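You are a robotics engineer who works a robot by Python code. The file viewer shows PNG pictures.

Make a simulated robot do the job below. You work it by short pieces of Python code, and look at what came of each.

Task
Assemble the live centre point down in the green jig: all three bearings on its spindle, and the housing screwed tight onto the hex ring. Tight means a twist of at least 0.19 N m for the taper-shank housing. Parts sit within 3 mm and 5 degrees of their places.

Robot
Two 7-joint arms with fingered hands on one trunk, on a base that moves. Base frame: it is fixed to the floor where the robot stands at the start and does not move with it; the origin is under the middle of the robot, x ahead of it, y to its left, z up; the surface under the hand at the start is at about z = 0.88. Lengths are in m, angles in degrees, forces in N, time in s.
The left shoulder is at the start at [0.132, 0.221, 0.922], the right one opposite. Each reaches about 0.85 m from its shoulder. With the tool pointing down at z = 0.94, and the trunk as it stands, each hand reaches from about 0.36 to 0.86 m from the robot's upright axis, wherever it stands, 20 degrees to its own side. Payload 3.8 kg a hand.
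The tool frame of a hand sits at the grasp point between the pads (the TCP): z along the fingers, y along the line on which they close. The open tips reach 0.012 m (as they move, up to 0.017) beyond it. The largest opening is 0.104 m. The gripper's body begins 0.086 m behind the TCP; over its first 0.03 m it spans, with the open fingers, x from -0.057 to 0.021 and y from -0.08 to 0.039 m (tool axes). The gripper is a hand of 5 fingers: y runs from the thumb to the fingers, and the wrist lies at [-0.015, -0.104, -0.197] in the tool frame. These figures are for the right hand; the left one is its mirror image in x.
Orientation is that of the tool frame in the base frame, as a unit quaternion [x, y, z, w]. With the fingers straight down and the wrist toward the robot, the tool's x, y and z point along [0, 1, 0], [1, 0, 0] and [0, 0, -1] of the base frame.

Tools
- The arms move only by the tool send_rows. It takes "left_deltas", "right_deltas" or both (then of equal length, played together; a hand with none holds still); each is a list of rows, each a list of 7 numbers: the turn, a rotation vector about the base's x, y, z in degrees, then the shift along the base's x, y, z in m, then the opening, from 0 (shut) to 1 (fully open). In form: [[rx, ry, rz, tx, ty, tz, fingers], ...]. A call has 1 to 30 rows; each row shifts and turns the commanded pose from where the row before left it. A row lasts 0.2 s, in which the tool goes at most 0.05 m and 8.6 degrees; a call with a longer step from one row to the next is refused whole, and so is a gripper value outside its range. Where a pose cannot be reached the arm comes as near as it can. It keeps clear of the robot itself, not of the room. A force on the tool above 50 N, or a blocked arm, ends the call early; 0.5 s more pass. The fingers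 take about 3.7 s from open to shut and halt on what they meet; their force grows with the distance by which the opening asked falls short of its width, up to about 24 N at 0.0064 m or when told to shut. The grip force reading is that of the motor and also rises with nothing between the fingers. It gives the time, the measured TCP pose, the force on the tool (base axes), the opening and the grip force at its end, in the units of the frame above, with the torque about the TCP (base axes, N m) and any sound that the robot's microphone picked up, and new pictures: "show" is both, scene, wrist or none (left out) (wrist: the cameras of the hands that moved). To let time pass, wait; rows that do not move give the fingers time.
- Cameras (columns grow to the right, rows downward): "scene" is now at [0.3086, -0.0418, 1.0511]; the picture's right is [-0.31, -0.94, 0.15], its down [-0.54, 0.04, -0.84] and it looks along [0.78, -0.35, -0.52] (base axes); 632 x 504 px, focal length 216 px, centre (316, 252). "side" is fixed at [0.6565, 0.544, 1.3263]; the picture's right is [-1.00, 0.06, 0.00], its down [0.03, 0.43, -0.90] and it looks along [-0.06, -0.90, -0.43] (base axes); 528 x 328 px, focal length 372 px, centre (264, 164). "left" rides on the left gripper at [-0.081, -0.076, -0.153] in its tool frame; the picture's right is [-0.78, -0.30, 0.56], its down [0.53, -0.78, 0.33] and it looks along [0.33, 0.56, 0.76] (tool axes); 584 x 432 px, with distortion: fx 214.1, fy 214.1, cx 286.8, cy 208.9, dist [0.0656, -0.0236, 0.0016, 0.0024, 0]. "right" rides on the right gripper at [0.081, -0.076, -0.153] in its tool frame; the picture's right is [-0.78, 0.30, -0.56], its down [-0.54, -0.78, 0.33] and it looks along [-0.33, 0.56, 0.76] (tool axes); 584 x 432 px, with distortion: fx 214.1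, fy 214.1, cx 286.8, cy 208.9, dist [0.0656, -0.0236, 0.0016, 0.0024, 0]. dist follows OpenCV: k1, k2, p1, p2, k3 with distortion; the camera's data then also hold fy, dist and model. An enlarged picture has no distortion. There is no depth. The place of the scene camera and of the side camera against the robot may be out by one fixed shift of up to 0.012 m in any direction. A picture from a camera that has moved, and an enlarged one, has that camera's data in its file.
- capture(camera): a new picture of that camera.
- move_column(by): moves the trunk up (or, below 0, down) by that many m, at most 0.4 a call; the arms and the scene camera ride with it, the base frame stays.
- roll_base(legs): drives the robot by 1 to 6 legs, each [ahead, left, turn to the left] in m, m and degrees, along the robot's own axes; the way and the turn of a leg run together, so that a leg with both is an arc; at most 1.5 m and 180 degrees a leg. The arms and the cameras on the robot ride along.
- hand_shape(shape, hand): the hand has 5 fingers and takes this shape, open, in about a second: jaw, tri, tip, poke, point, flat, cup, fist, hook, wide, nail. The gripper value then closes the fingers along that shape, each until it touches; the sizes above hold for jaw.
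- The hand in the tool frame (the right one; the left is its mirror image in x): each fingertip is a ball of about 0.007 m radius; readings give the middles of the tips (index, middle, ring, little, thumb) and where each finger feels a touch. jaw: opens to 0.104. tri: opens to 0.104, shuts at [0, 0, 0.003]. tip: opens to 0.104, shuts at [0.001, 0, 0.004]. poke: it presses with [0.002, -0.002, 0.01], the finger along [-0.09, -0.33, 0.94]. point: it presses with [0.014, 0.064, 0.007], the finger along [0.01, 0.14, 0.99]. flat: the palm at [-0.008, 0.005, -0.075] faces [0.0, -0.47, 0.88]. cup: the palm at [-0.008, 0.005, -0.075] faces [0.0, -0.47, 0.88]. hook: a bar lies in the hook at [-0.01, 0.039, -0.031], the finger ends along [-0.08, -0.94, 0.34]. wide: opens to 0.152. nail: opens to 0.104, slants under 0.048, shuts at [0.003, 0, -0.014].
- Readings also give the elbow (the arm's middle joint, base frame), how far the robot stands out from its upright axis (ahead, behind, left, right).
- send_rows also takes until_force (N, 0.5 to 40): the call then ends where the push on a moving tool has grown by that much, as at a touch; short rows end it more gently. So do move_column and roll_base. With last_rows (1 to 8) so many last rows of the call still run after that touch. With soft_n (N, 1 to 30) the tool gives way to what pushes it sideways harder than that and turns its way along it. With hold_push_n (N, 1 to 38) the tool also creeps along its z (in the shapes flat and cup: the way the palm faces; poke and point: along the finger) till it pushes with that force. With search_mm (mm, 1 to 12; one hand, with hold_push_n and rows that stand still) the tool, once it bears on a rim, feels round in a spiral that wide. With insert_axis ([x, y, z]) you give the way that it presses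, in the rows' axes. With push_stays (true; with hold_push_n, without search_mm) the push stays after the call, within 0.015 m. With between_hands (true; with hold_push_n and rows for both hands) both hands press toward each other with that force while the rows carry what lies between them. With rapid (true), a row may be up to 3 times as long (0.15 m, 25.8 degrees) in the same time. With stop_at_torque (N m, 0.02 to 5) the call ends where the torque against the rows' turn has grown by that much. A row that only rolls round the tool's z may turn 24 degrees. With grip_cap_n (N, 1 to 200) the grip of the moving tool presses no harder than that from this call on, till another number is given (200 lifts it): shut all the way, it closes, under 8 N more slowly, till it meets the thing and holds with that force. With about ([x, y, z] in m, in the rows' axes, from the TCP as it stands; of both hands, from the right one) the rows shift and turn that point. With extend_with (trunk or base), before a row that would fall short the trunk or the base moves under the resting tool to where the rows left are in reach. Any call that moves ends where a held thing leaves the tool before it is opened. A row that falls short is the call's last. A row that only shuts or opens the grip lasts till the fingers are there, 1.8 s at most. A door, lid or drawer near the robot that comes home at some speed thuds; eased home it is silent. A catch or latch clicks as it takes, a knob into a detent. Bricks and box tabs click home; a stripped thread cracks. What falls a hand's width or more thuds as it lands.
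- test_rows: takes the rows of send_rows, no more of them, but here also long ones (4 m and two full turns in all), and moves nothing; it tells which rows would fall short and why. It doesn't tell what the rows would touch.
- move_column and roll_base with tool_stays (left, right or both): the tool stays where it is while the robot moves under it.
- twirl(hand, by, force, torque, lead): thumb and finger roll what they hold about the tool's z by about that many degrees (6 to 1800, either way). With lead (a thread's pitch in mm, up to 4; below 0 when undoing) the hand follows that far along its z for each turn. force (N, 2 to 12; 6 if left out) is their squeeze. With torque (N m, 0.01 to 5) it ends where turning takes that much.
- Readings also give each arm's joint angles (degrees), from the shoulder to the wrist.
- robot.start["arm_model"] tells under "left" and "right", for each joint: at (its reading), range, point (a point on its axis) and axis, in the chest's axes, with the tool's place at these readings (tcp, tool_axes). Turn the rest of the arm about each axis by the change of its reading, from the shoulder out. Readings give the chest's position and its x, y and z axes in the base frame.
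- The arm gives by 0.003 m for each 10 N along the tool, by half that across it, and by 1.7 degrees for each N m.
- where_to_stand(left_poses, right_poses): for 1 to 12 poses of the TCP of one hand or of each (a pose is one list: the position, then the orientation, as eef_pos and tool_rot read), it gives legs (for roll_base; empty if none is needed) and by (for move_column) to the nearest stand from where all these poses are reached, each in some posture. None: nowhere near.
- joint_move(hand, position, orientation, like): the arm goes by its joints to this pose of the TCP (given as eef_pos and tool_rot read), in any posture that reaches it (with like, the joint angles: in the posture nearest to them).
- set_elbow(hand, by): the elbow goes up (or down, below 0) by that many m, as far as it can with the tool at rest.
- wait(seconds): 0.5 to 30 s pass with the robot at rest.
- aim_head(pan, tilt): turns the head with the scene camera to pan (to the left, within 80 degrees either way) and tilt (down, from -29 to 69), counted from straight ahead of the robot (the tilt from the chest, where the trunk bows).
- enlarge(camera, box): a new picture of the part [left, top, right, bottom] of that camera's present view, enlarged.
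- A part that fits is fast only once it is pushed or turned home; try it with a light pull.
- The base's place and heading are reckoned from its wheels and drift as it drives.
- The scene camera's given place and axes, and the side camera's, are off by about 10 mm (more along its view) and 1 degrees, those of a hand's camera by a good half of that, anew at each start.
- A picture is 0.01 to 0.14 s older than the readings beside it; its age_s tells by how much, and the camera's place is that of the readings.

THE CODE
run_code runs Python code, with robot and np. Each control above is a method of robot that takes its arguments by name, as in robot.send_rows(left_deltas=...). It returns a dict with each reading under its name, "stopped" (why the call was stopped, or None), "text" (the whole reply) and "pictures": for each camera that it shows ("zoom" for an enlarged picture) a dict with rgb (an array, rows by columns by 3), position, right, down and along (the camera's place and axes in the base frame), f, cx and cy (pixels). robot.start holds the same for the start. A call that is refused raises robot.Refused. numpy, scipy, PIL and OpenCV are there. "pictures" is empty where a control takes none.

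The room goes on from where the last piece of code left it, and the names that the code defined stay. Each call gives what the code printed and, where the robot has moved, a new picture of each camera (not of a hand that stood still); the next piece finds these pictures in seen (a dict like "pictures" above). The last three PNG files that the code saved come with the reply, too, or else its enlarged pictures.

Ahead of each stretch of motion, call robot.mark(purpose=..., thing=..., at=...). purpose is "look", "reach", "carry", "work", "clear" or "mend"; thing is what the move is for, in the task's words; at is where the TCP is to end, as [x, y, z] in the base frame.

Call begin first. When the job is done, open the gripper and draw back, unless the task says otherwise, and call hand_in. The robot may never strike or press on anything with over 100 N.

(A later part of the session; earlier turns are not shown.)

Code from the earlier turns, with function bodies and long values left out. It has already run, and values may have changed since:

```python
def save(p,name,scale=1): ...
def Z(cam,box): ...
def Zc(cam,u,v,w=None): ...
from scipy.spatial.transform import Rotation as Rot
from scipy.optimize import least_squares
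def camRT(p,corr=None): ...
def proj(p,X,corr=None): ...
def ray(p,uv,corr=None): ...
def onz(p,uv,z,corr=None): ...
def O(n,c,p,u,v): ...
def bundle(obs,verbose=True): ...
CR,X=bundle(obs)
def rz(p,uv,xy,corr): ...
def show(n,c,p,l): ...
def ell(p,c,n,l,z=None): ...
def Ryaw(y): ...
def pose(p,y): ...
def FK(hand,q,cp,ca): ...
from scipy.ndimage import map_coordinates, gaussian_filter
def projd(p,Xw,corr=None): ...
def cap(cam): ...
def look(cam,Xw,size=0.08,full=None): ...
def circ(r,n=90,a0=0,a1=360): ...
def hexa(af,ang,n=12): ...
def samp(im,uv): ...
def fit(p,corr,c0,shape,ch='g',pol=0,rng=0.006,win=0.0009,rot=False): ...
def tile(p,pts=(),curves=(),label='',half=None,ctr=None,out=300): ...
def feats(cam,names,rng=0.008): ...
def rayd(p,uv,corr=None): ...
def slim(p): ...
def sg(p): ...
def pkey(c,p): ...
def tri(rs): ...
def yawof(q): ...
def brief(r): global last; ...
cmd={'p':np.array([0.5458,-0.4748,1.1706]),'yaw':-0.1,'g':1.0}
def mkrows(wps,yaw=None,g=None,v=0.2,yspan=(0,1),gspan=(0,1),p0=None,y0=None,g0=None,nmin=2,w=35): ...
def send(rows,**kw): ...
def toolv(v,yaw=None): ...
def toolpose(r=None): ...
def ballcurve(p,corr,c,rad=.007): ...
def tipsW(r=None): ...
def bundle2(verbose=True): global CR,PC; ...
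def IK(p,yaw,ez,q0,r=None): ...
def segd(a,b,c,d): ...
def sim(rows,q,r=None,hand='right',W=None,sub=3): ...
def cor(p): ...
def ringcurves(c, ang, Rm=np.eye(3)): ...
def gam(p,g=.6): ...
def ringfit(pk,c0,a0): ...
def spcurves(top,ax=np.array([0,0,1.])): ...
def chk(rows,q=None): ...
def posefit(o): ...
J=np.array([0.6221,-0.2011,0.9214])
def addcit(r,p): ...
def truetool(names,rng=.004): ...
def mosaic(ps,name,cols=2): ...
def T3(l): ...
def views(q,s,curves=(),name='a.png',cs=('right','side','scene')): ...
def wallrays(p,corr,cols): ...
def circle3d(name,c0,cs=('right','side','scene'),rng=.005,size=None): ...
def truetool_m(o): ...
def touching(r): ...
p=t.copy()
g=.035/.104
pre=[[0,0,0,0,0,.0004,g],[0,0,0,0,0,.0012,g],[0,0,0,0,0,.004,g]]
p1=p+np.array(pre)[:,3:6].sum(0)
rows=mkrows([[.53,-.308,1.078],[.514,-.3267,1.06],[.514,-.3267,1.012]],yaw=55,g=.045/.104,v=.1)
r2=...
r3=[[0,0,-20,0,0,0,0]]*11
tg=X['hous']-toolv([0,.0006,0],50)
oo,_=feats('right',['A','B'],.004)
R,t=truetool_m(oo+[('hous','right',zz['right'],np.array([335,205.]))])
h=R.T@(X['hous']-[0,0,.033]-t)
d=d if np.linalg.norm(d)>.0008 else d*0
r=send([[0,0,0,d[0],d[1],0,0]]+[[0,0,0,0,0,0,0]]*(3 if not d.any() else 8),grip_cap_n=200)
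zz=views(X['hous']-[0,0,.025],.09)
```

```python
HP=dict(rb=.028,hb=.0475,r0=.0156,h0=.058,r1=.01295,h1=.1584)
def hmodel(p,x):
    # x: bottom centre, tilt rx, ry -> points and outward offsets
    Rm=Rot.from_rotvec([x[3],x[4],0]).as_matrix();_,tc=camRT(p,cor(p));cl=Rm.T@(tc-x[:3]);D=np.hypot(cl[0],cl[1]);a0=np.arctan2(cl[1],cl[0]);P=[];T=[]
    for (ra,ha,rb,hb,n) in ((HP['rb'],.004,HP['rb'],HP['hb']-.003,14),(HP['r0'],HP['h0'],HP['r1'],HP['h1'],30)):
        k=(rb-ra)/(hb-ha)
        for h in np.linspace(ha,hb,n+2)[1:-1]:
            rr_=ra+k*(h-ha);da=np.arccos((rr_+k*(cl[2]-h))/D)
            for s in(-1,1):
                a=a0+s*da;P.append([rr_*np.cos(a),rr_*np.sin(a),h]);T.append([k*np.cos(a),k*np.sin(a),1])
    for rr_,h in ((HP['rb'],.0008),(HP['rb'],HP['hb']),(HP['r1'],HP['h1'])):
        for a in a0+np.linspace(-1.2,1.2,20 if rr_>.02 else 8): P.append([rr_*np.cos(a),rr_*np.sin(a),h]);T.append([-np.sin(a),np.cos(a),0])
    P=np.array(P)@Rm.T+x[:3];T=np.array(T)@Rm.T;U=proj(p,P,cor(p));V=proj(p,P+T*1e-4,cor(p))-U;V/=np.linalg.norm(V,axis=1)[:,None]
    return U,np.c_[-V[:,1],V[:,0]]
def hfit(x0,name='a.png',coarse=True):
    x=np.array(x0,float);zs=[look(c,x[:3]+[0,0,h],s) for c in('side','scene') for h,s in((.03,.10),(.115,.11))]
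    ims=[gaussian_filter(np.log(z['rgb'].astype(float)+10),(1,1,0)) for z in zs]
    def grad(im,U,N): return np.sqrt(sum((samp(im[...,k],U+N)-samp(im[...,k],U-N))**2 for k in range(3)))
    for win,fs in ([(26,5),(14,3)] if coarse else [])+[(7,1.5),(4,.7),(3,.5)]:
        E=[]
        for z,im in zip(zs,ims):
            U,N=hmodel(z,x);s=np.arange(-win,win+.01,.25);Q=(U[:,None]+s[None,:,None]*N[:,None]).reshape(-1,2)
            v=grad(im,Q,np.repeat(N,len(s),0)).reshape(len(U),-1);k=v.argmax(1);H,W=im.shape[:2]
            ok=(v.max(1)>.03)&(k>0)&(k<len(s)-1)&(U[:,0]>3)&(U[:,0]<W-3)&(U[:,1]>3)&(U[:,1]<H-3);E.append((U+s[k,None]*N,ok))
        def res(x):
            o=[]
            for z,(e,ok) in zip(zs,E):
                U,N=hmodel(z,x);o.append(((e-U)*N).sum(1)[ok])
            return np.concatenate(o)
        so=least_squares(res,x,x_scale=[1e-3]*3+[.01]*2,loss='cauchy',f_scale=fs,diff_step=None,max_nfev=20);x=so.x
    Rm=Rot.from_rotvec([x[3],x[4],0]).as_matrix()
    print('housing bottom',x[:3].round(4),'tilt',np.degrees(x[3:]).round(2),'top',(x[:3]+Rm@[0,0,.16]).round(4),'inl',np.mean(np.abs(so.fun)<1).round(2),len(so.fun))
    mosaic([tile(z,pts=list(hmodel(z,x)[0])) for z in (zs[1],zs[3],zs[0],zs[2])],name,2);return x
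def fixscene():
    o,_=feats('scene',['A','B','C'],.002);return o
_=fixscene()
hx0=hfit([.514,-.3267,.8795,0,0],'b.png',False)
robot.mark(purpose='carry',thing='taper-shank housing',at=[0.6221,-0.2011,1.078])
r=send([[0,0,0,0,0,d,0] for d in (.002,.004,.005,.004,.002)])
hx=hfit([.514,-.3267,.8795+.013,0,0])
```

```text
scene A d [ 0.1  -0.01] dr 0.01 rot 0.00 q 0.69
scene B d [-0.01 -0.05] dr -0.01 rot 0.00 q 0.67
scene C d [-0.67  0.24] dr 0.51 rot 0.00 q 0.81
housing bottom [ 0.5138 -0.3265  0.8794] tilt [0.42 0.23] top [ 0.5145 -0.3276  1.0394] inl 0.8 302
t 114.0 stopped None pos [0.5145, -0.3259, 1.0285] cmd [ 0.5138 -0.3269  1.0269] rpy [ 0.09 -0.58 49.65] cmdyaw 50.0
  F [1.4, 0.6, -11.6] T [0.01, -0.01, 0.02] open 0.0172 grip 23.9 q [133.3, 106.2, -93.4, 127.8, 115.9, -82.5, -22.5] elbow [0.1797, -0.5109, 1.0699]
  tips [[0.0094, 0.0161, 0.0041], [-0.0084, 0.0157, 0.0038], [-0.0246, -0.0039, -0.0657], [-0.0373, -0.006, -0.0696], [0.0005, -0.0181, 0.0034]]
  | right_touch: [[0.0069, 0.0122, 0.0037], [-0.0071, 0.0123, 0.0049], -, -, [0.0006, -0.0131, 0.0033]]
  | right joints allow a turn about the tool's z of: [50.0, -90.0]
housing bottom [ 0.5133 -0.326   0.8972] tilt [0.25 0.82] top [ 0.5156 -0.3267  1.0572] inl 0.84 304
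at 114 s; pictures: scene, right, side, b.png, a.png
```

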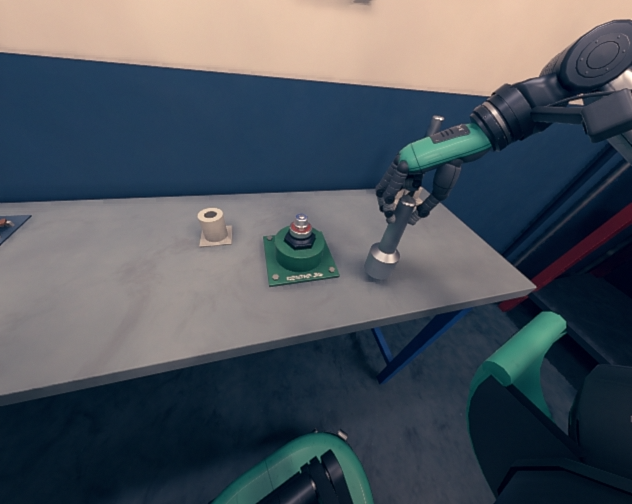

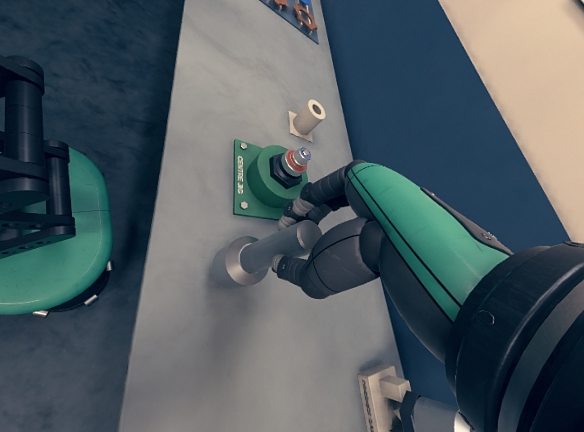

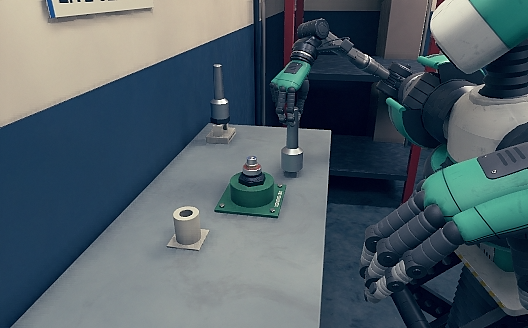

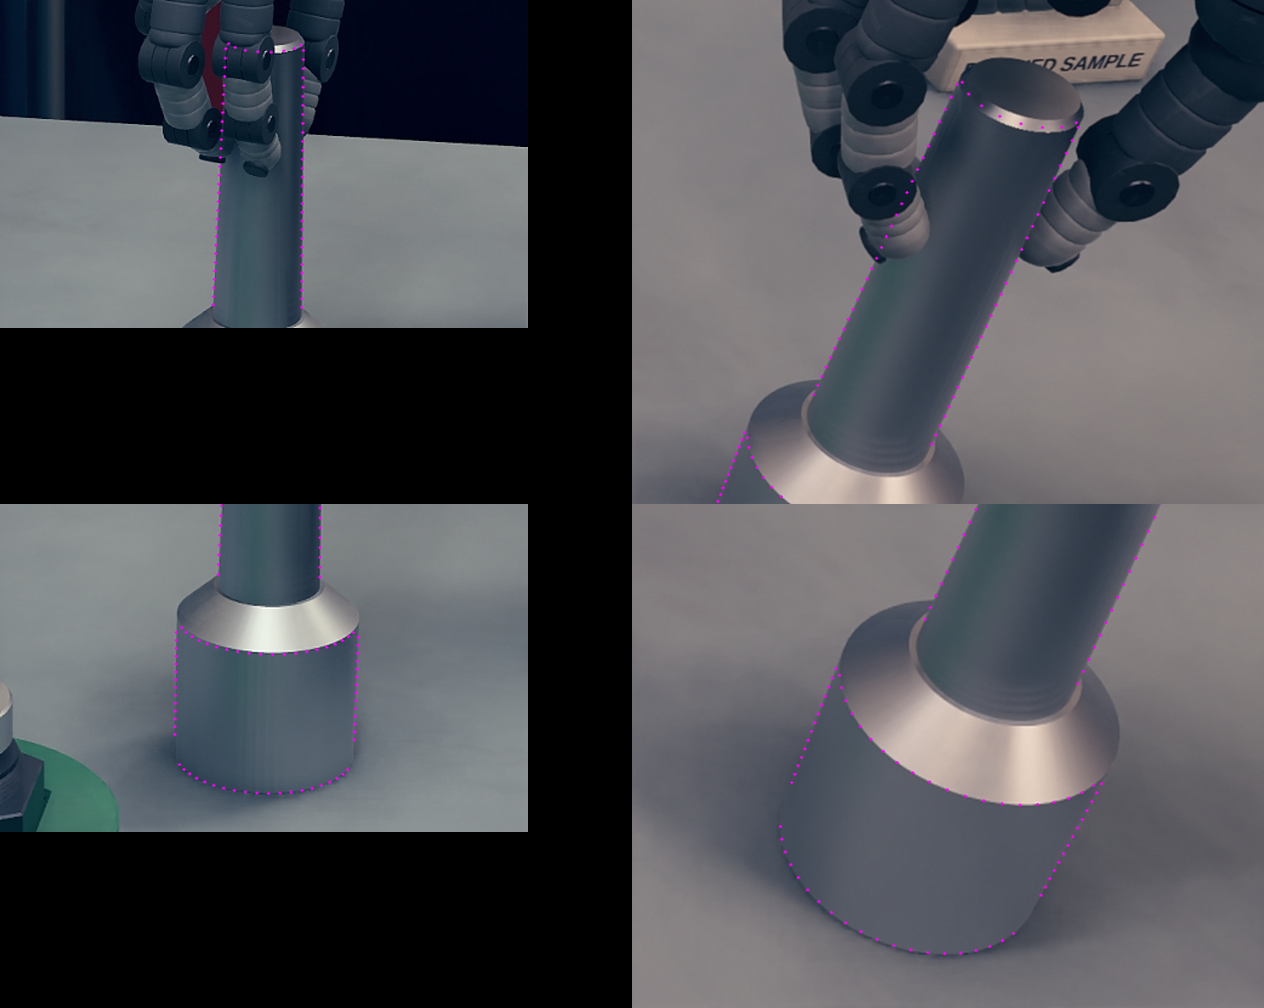

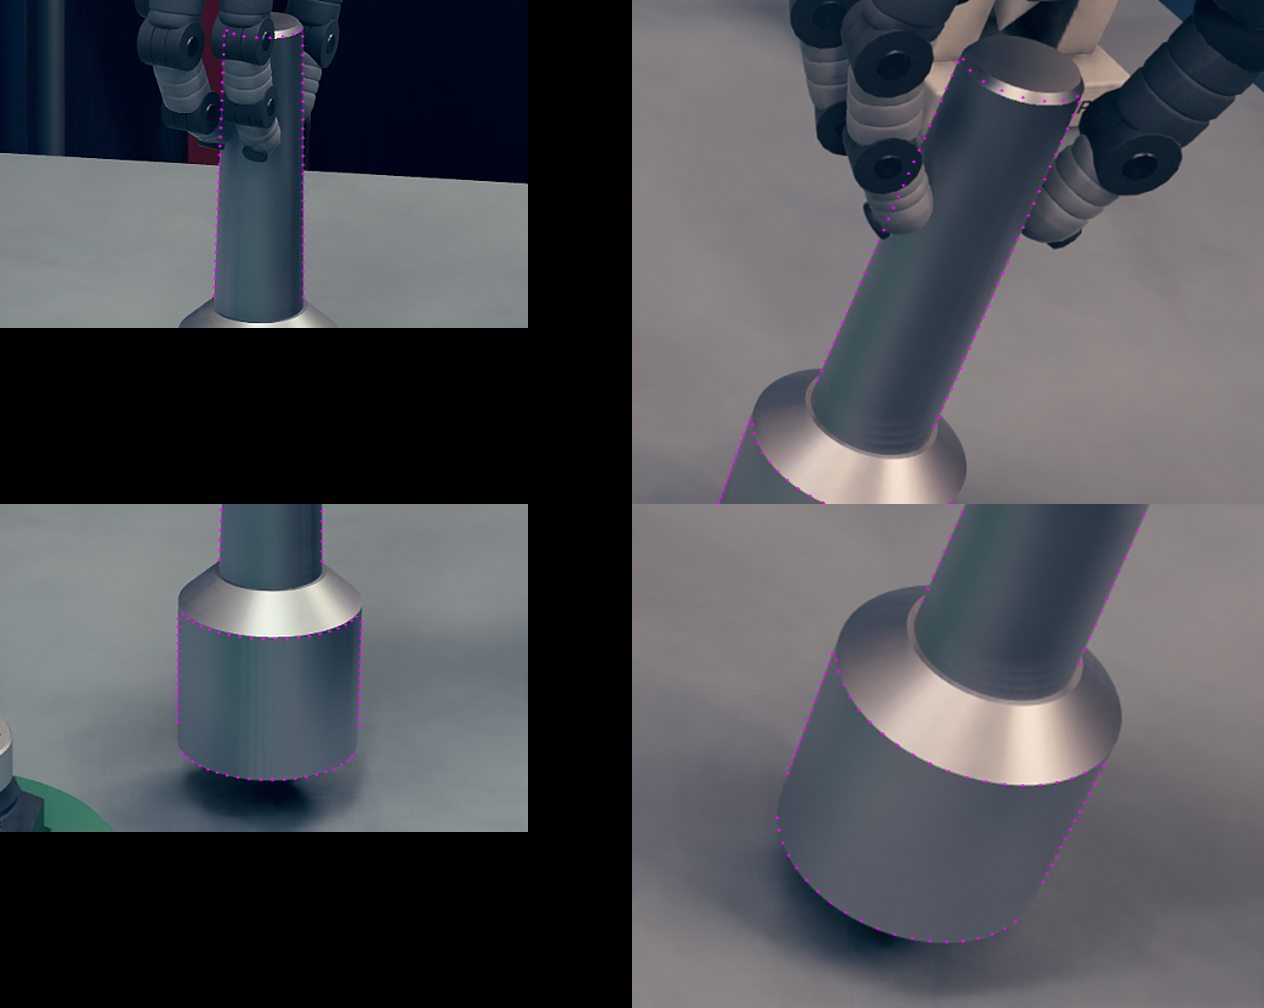

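```python
cmd['p']=np.array([0.5148,-0.3264,1.028])
tg=np.array([.6221,-.2005,1.124])
rows=mkrows([[.522,-.318,1.07],[.565,-.267,1.128],[.608,-.217,1.134],tg],yaw=100,v=.1,yspan=(.1,.95))
tt=robot.test_rows(right_deltas=rows)['text'];print(len(rows),tt)
if 'every row' in tt:
    r=send(rows)
    _=fixscene()
    hx=hfit([.6221,-.2011,.993,0,0])
```

```text
15 every row is in reach
right fingertips at the last pose, as now bent (base frame): [[0.609, -0.187, 1.119], [0.627, -0.183, 1.119], [0.646, -0.201, 1.189], [0.658, -0.201, 1.193], [0.624, -0.219, 1.12]]
t 117.9 stopped None pos [0.6189, -0.2008, 1.1225] cmd [ 0.6221 -0.2005  1.124 ] rpy [  0.     0.   100.21] cmdyaw 100.0
  F [-0.5, -0.3, -11.5] T [0.03, 0.01, 0.01] open 0.0165 grip 24.4 q [128.5, 56.2, -90.3, 88.1, 138.5, -94.4, -57.2] elbow [0.3925, -0.4467, 1.1879]
  tips [[0.0094, 0.0161, 0.0041], [-0.0089, 0.016, 0.0036], [-0.0246, -0.0039, -0.0657], [-0.0373, -0.006, -0.0696], [0.0012, -0.0182, 0.0026]]
  | right_touch: [[0.0067, 0.0126, 0.0038], [-0.0057, 0.0119, 0.0041], -, -, [0.0009, -0.0128, 0.0033]]
  | right joints allow a turn about the tool's z of: [220.0, -40.0]
scene A d [ 0.13 -0.06] dr 0.00 rot 0.00 q 0.67
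scene B d [ 0.06 -0.16] dr -0.04 rot 0.00 q 0.73
scene C d [-0.61  0.19] dr 0.50 rot 0.00 q 0.81
housing bottom [ 0.6211 -0.202   0.9924] tilt [-0.47 -0.18] top [ 0.6206 -0.2007  1.1524] inl 0.75 275
at 118 s; pictures: scene, right, side, a.png
```

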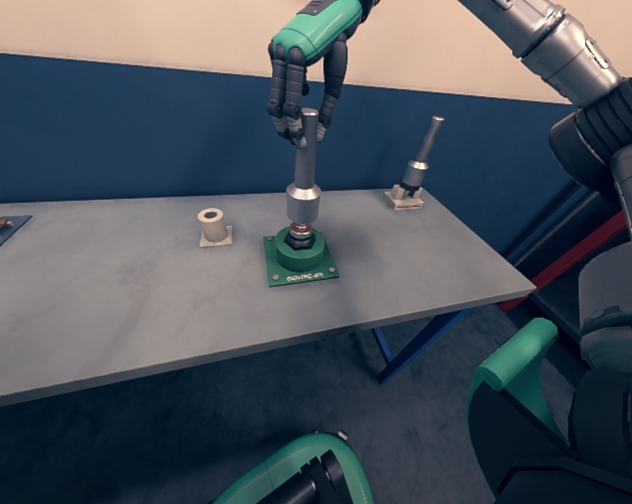

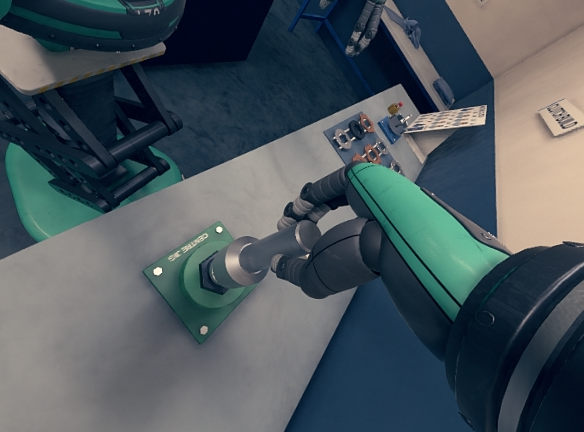

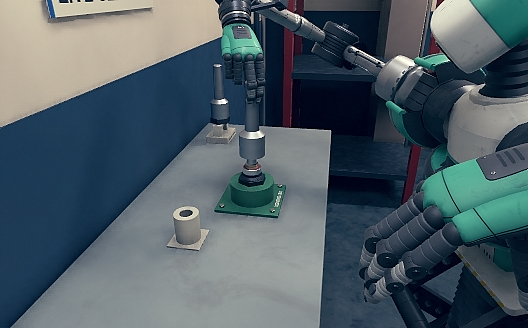

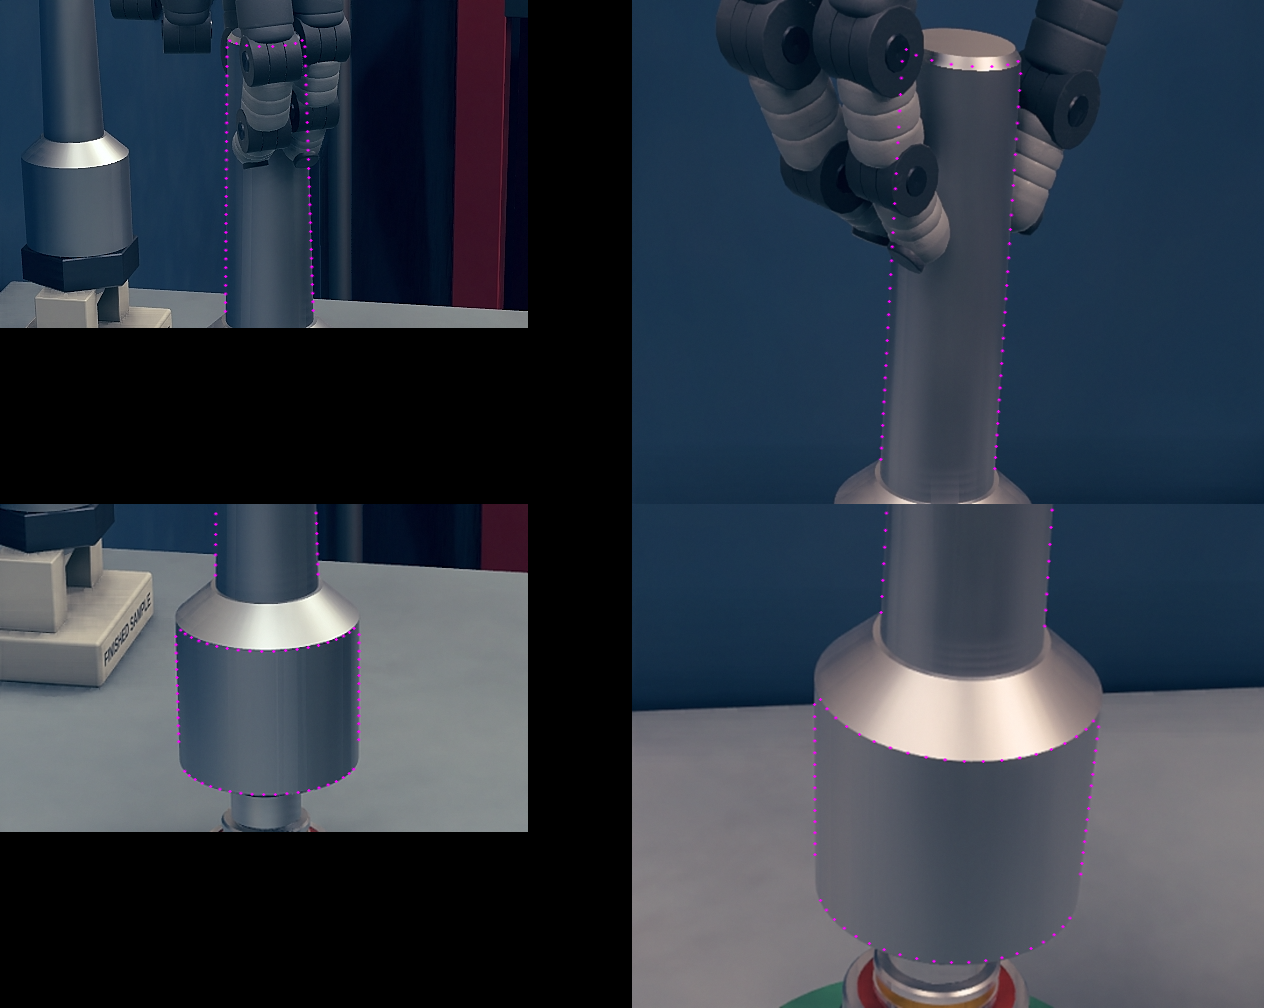

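```python
p=cmd['p'].copy();d=np.array([.001,.0006,0])
r=send(mkrows([p+d+[0,0,-.012],p+d+[0,0,-.052]],v=.025),until_force=8)
hx=hfit([.6221,-.2011,r['right_eef_pos'][2]-.1305,0,0])
```

```text
t 121.5 stopped stopped in row 14 (right hand): the force on the tool changed by as much as was asked; the commanded pose now lies on the row's line, as far along as the tool got pos [0.6222, -0.2012, 1.0733] cmd [ 0.6222 -0.2012  1.0733] rpy [-1.0000e-02 -1.1000e-01  1.0021e+02] cmdyaw 100.21
  F [0.7, -1.1, -8.8] T [0.02, -0.03, 0.0] open 0.017 grip 24.1 q [124.5, 59.4, -92.4, 93.3, 136.2, -89.2, -59.9] elbow [0.3846, -0.4595, 1.17]
  tips [[0.0094, 0.0161, 0.0041], [-0.0089, 0.016, 0.0036], [-0.0246, -0.0039, -0.0657], [-0.0373, -0.006, -0.0696], [0.0012, -0.0182, 0.0026]]
  | right_touch: [[0.007, 0.0121, 0.004], [-0.006, 0.0111, 0.0035], -, -, [0.0017, -0.0147, 0.0035]]
  | right joints allow a turn about the tool's z of: [240.0, -100.0]
  | stopped in row 14 (right hand): the force on the tool changed by as much as was asked; the commanded pose now lies on the row's line, as far along as the tool got
housing bottom [ 0.6224 -0.2012  0.9442] tilt [-0.04  0.09] top [ 0.6226 -0.2011  1.1042] inl 0.75 271
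at 122 s; pictures: scene, right, side, a.png
```

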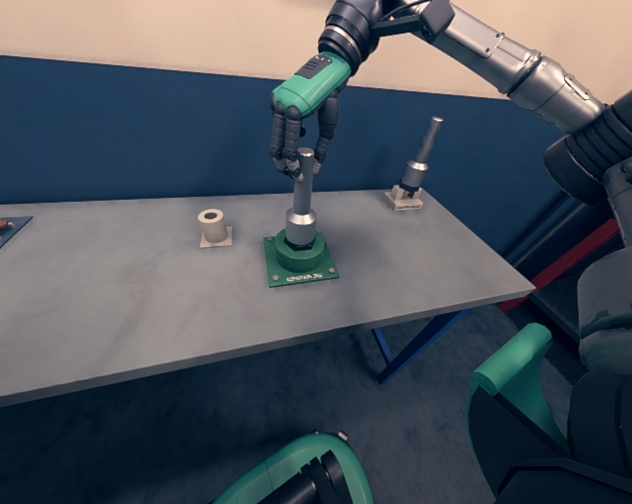

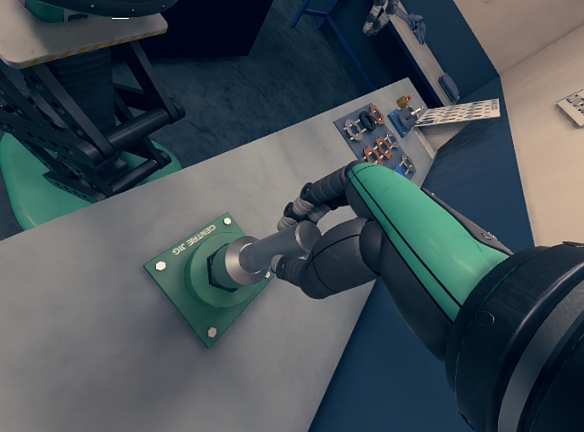

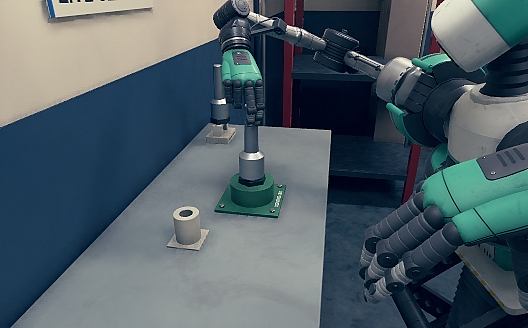

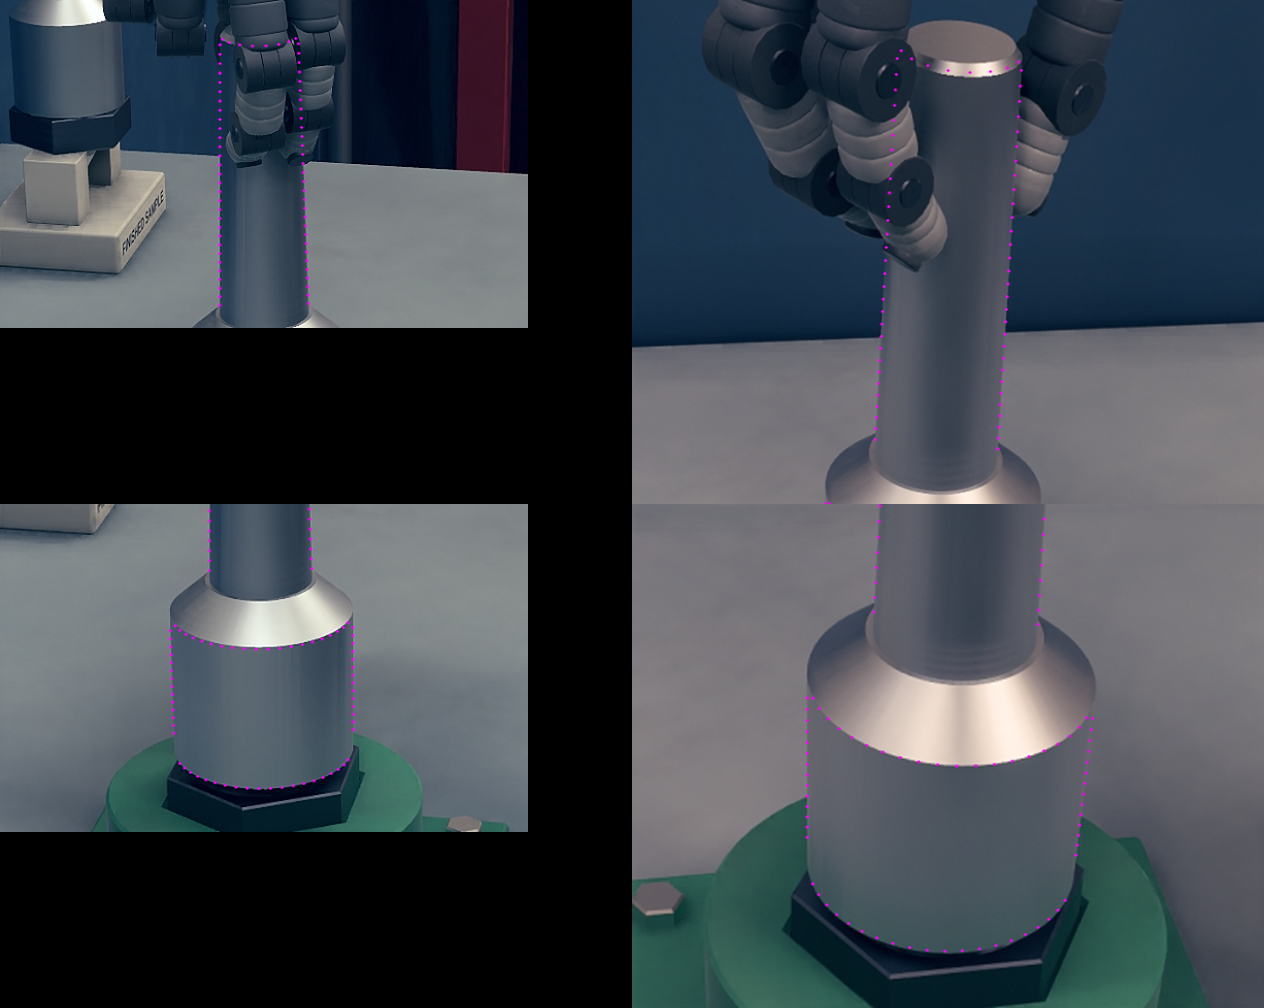

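```python
robot.mark(purpose='work',thing='taper-shank housing',at=[0.6222,-0.2012,1.069])
angs=[0,5,10]+[16]*9+[11,5]
dz=[.0012,.0006,.0003]+[.0001]*11
rows=[[0,0,-a,0,0,-z,0] for a,z in zip(angs,dz)]
tt=robot.test_rows(right_deltas=rows)['text'];print(sum(angs),tt)
if 'every row' in tt:
    r=send(rows,stop_at_torque=0.25)
    hx=hfit(hx,coarse=True)
    zz=views(J+[0,0,.018],.06,name='b.png')
```

```text
175 every row is in reach
right fingertips at the last pose, as now bent (base frame): [[0.635, -0.213, 1.067], [0.618, -0.218, 1.067], [0.597, -0.203, 1.137], [0.585, -0.204, 1.141], [0.618, -0.183, 1.068]]
t 124.7 stopped None pos [0.6197, -0.1998, 1.0731] cmd [ 0.6222 -0.2012  1.0701] rpy [  0.28  -0.5  -74.94] cmdyaw -74.79
  F [0.9, -2.7, -4.7] T [0.0, 0.01, 0.07] open 0.0179 grip 23.8 q [149.2, 37.4, -115.8, 109.0, 99.7, -111.6, 132.0] elbow [0.4006, -0.3767, 1.2816]
  tips [[0.0074, 0.016, 0.0035], [-0.0095, 0.0149, 0.0031], [-0.0246, -0.0039, -0.0657], [-0.0373, -0.006, -0.0696], [0.0012, -0.0182, 0.0026]]
  | right_touch: [[0.006, 0.0117, 0.0045], [-0.0082, 0.0121, 0.0038], -, -, [0.0007, -0.0127, 0.0029]]
  | right joints allow a turn about the tool's z of: [60.0, -270.0]
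housing bottom [ 0.622  -0.201   0.9436] tilt [-0.22  0.08] top [ 0.6222 -0.2004  1.1036] inl 0.77 288
at 125 s; pictures: scene, right, side, a.png, b.png
```

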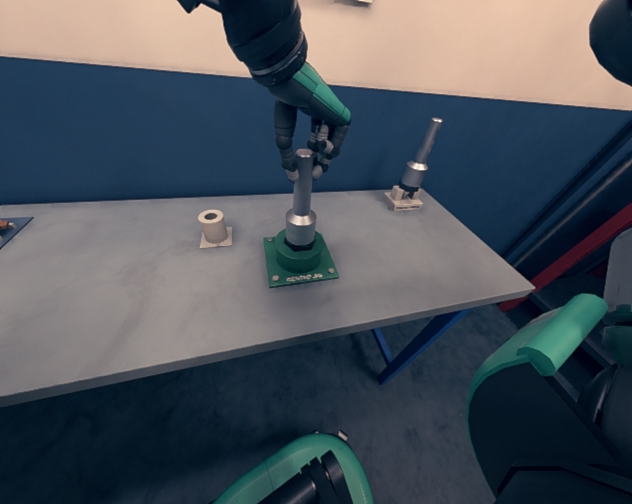

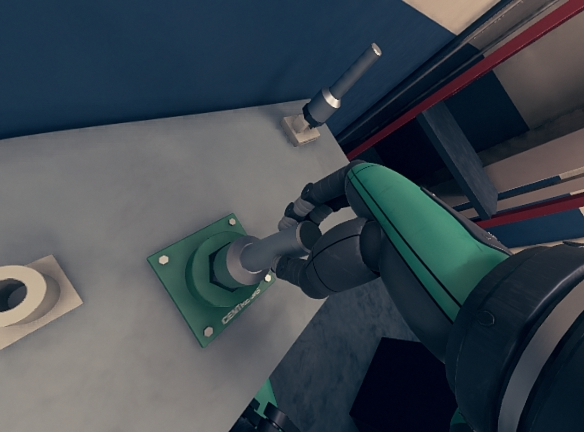

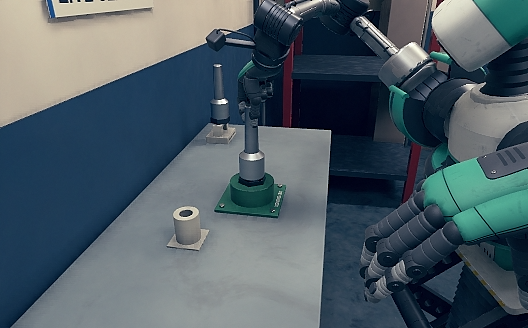

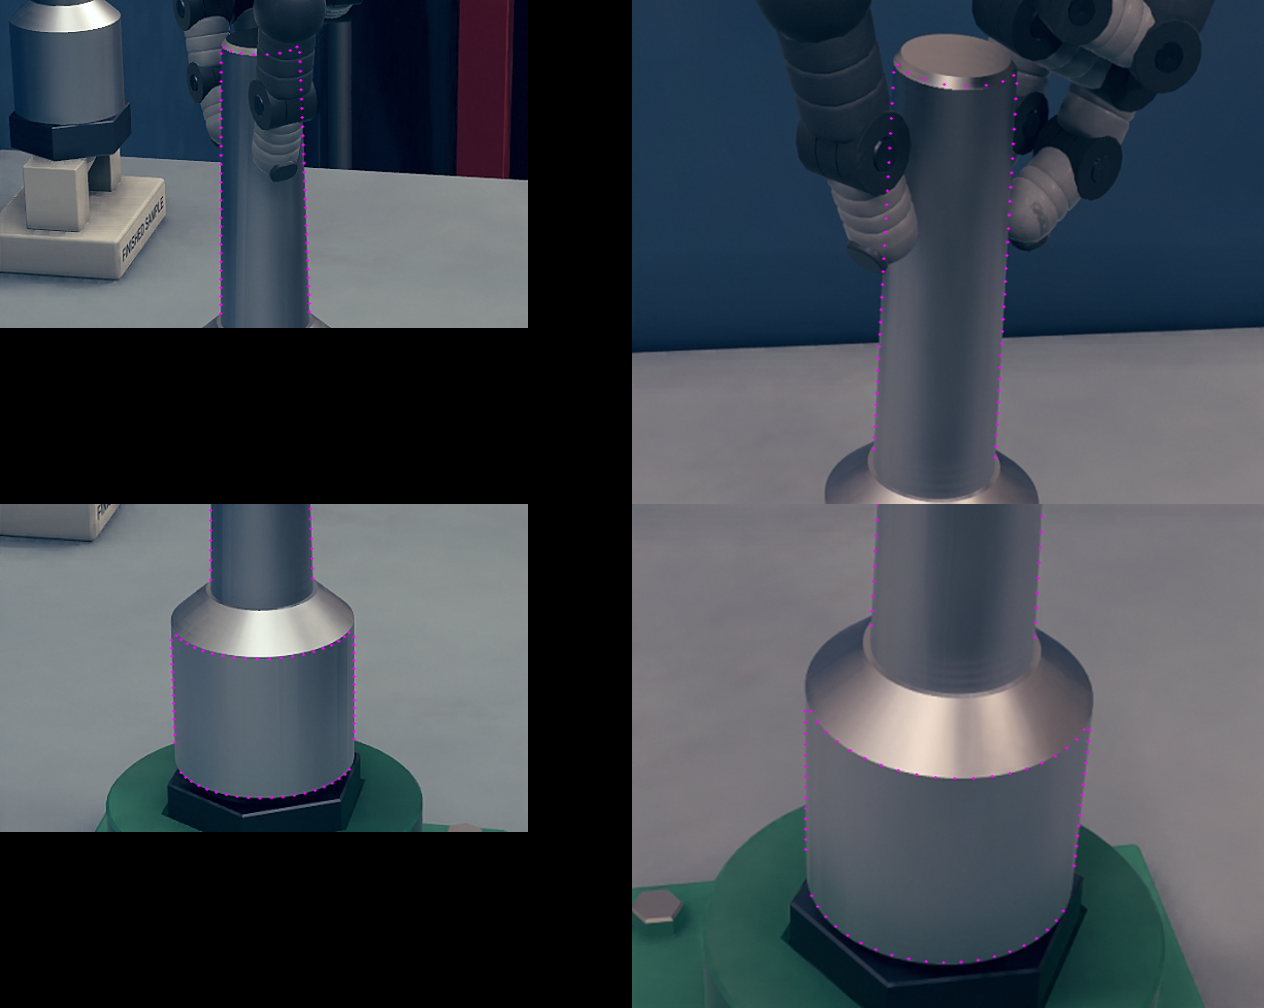

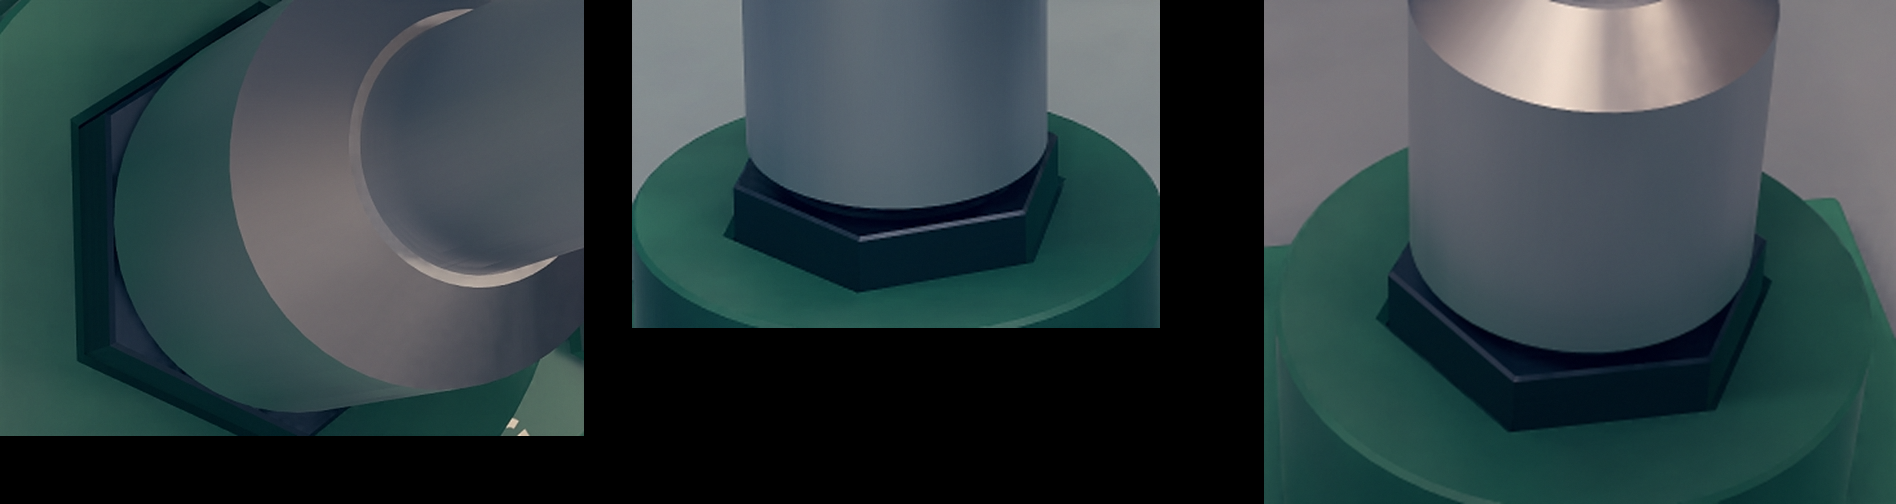

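```python
def hz():
    z=Zc('side',252,172,88);z['cam']='side';im=gaussian_filter(z['rgb'].astype(float).mean(2),.8);_,tc=camRT(z,cor(z));a0=np.arctan2(tc[1]-J[1],tc[0]-J[0])
    a=a0+np.linspace(-.6,.6,40);hs=np.arange(.982,.996,.00002);P=np.c_[J[0]+.028*np.cos(a),J[1]+.028*np.sin(a),0*a]
    v=[(samp(im,proj(z,P+[0,0,h+.0004],cor(z)))-samp(im,proj(z,P+[0,0,h-.0004],cor(z)))).mean() for h in hs];h=hs[int(np.argmax(v))]-.0475
    print('housing bottom z %.5f'%h);return h
HZ=[(175,hz())]
GO=.037/.104
def ramp(total,mx):
    n=4
    while True:
        w=np.minimum(1,np.minimum(np.arange(n)+1,n-np.arange(n))/2.5);a=w/w.sum()*abs(total)
        if a.max()<=mx: return list(np.sign(total)*a)
        n+=1
def wind(to,shift=(0,0,0)):
    an=ramp(to-cmd['yaw'],23.5);s=np.array(shift)/len(an)
    return [[0,0,0,0,0,0,GO]]+[[0,0,float(a),*map(float,s),GO] for a in an]
def stroke(total,mx=18,pitch=.0015):
    return [[0,0,float(a),0,0,float(a/360*pitch),0] for a in ramp(-total,mx)]
rows=wind(150,(0,0,-.001));tt=robot.test_rows(right_deltas=rows+stroke(220))['text'];print(tt)
if 'every row' in tt:
    r=send(rows);hz()
    R,t,tl=truetool(['A','C','D']);print(R.T@(np.array([.6221,-.2011,t[2]])-t))
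    zz=views(np.array([.6221,-.2011,1.08]),.09)
```

```text
housing bottom z 0.94406
every row is in reach
right fingertips at the last pose, as now bent (base frame): [[0.635, -0.213, 1.065], [0.618, -0.218, 1.066], [0.597, -0.205, 1.135], [0.585, -0.207, 1.139], [0.617, -0.183, 1.066]]
t 130.0 stopped None pos [0.6223, -0.2004, 1.0706] cmd [ 0.6222 -0.2012  1.0691] rpy [  0.28  -0.43 150.  ] cmdyaw 150.0
  F [-0.9, -0.1, -0.1] T [0.0, 0.02, -0.02] open 0.0375 grip 0.1 q [123.3, 42.4, -96.1, 76.5, 141.3, -115.3, -102.6] elbow [0.4442, -0.3941, 1.191]
  tips [[0.0083, 0.0264, 0.0039], [-0.0084, 0.0257, 0.0042], [-0.0247, -0.0067, -0.0558], [-0.0355, -0.0079, -0.0622], [-0.0006, -0.0257, 0.0031]]
  | right joints allow a turn about the tool's z of: [290.0, -50.0]
housing bottom z 0.94434
right A d [-1.33 -1.18] dr 0.00 rot 0.00 q 0.25
right C d [-0.66  0.84] dr -0.07 rot 0.00 q 1.00
right D d [-0.78  1.25] dr -0.08 rot 0.00 q 1.00
true tool [ 0.6229 -0.1992  1.0708] [  0.29  -0.53 149.54] read [0.6223, -0.2004, 1.0706] cmd [ 0.6222 -0.2012  1.0691]
[ 1.99671032e-03 -2.80406634e-04  7.41642362e-06]
at 130 s; pictures: scene, right, side, a.png
```

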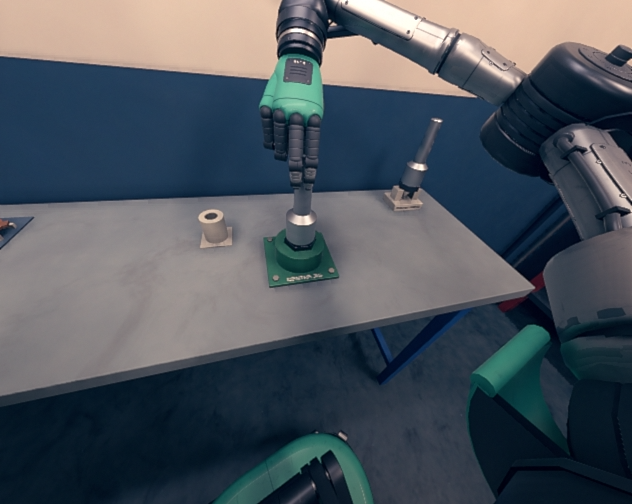

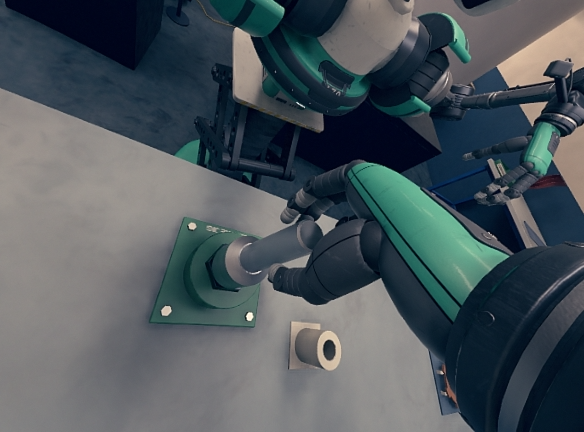

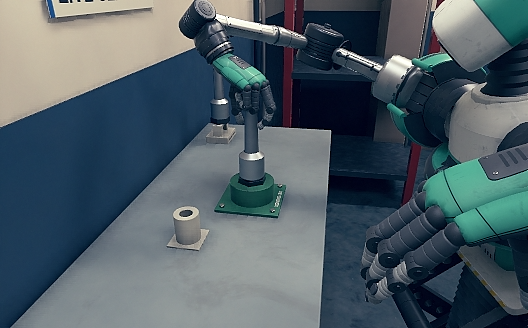

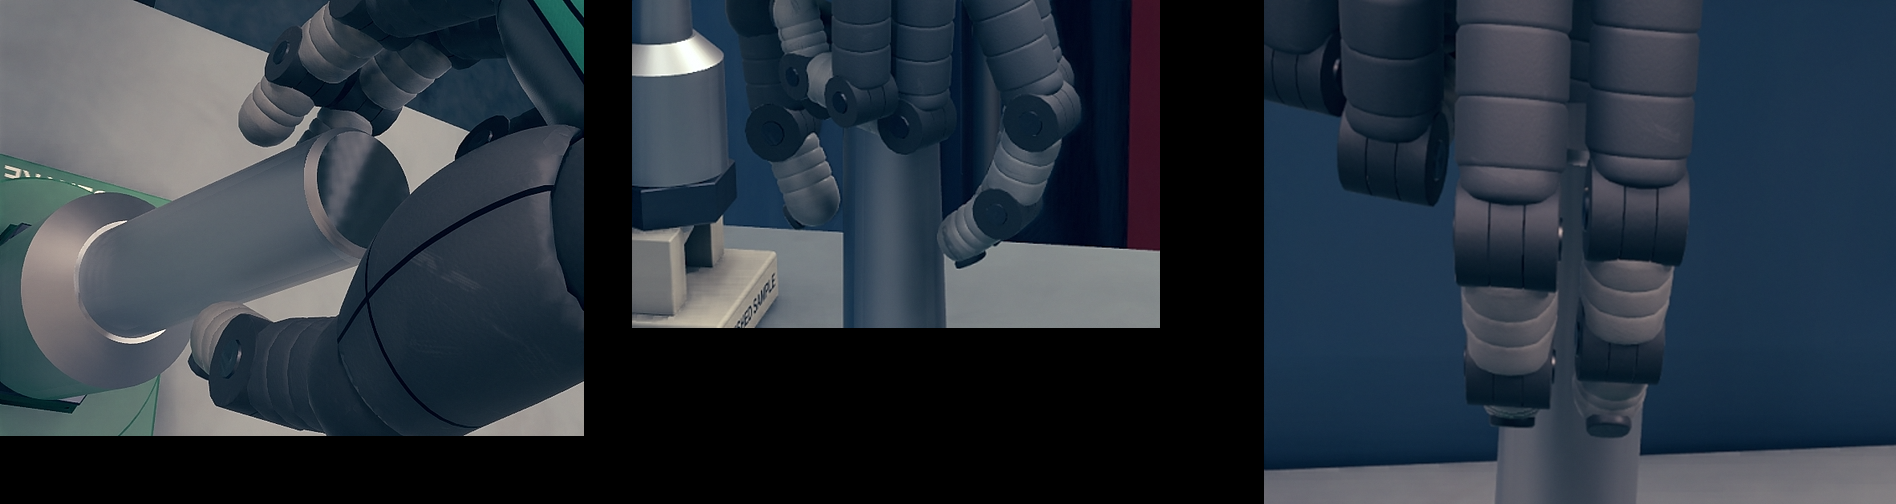

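```python
rows=[[0,0,0,-.0003,-.0013,0,0],[0,0,0,0,0,0,0]]+stroke(220,pitch=.003)
r=send(rows,stop_at_torque=0.2)
HZ.append((395,hz()));hx=hfit(hx,coarse=False)
zz=views(J+[0,0,.018],.06,name='b.png')
```

```text
t 133.8 stopped None pos [0.6217, -0.2008, 1.0681] cmd [ 0.6219 -0.2025  1.0673] rpy [  0.3   -0.29 -70.08] cmdyaw -70.0
  F [0.0, 2.2, 0.3] T [0.04, 0.02, 0.06] open 0.0176 grip 22.9 q [148.9, 39.4, -115.3, 111.2, 97.2, -109.9, 128.2] elbow [0.3976, -0.3831, 1.2759]
  tips [[0.0089, 0.0161, 0.0046], [-0.0096, 0.017, 0.0044], [-0.0246, -0.0036, -0.0658], [-0.0375, -0.0045, -0.0705], [-0.0012, -0.0177, 0.0027]]
  | right_touch: [[0.0068, 0.0124, 0.004], [-0.0066, 0.0136, 0.0042], -, -, [-0.0001, -0.014, 0.0026]]
  | right joints allow a turn about the tool's z of: [70.0, -270.0]
housing bottom z 0.94356
housing bottom [ 0.6222 -0.2015  0.9427] tilt [0.15 0.14] top [ 0.6226 -0.2019  1.1027] inl 0.79 282
at 134 s; pictures: scene, right, side, a.png, b.png
```

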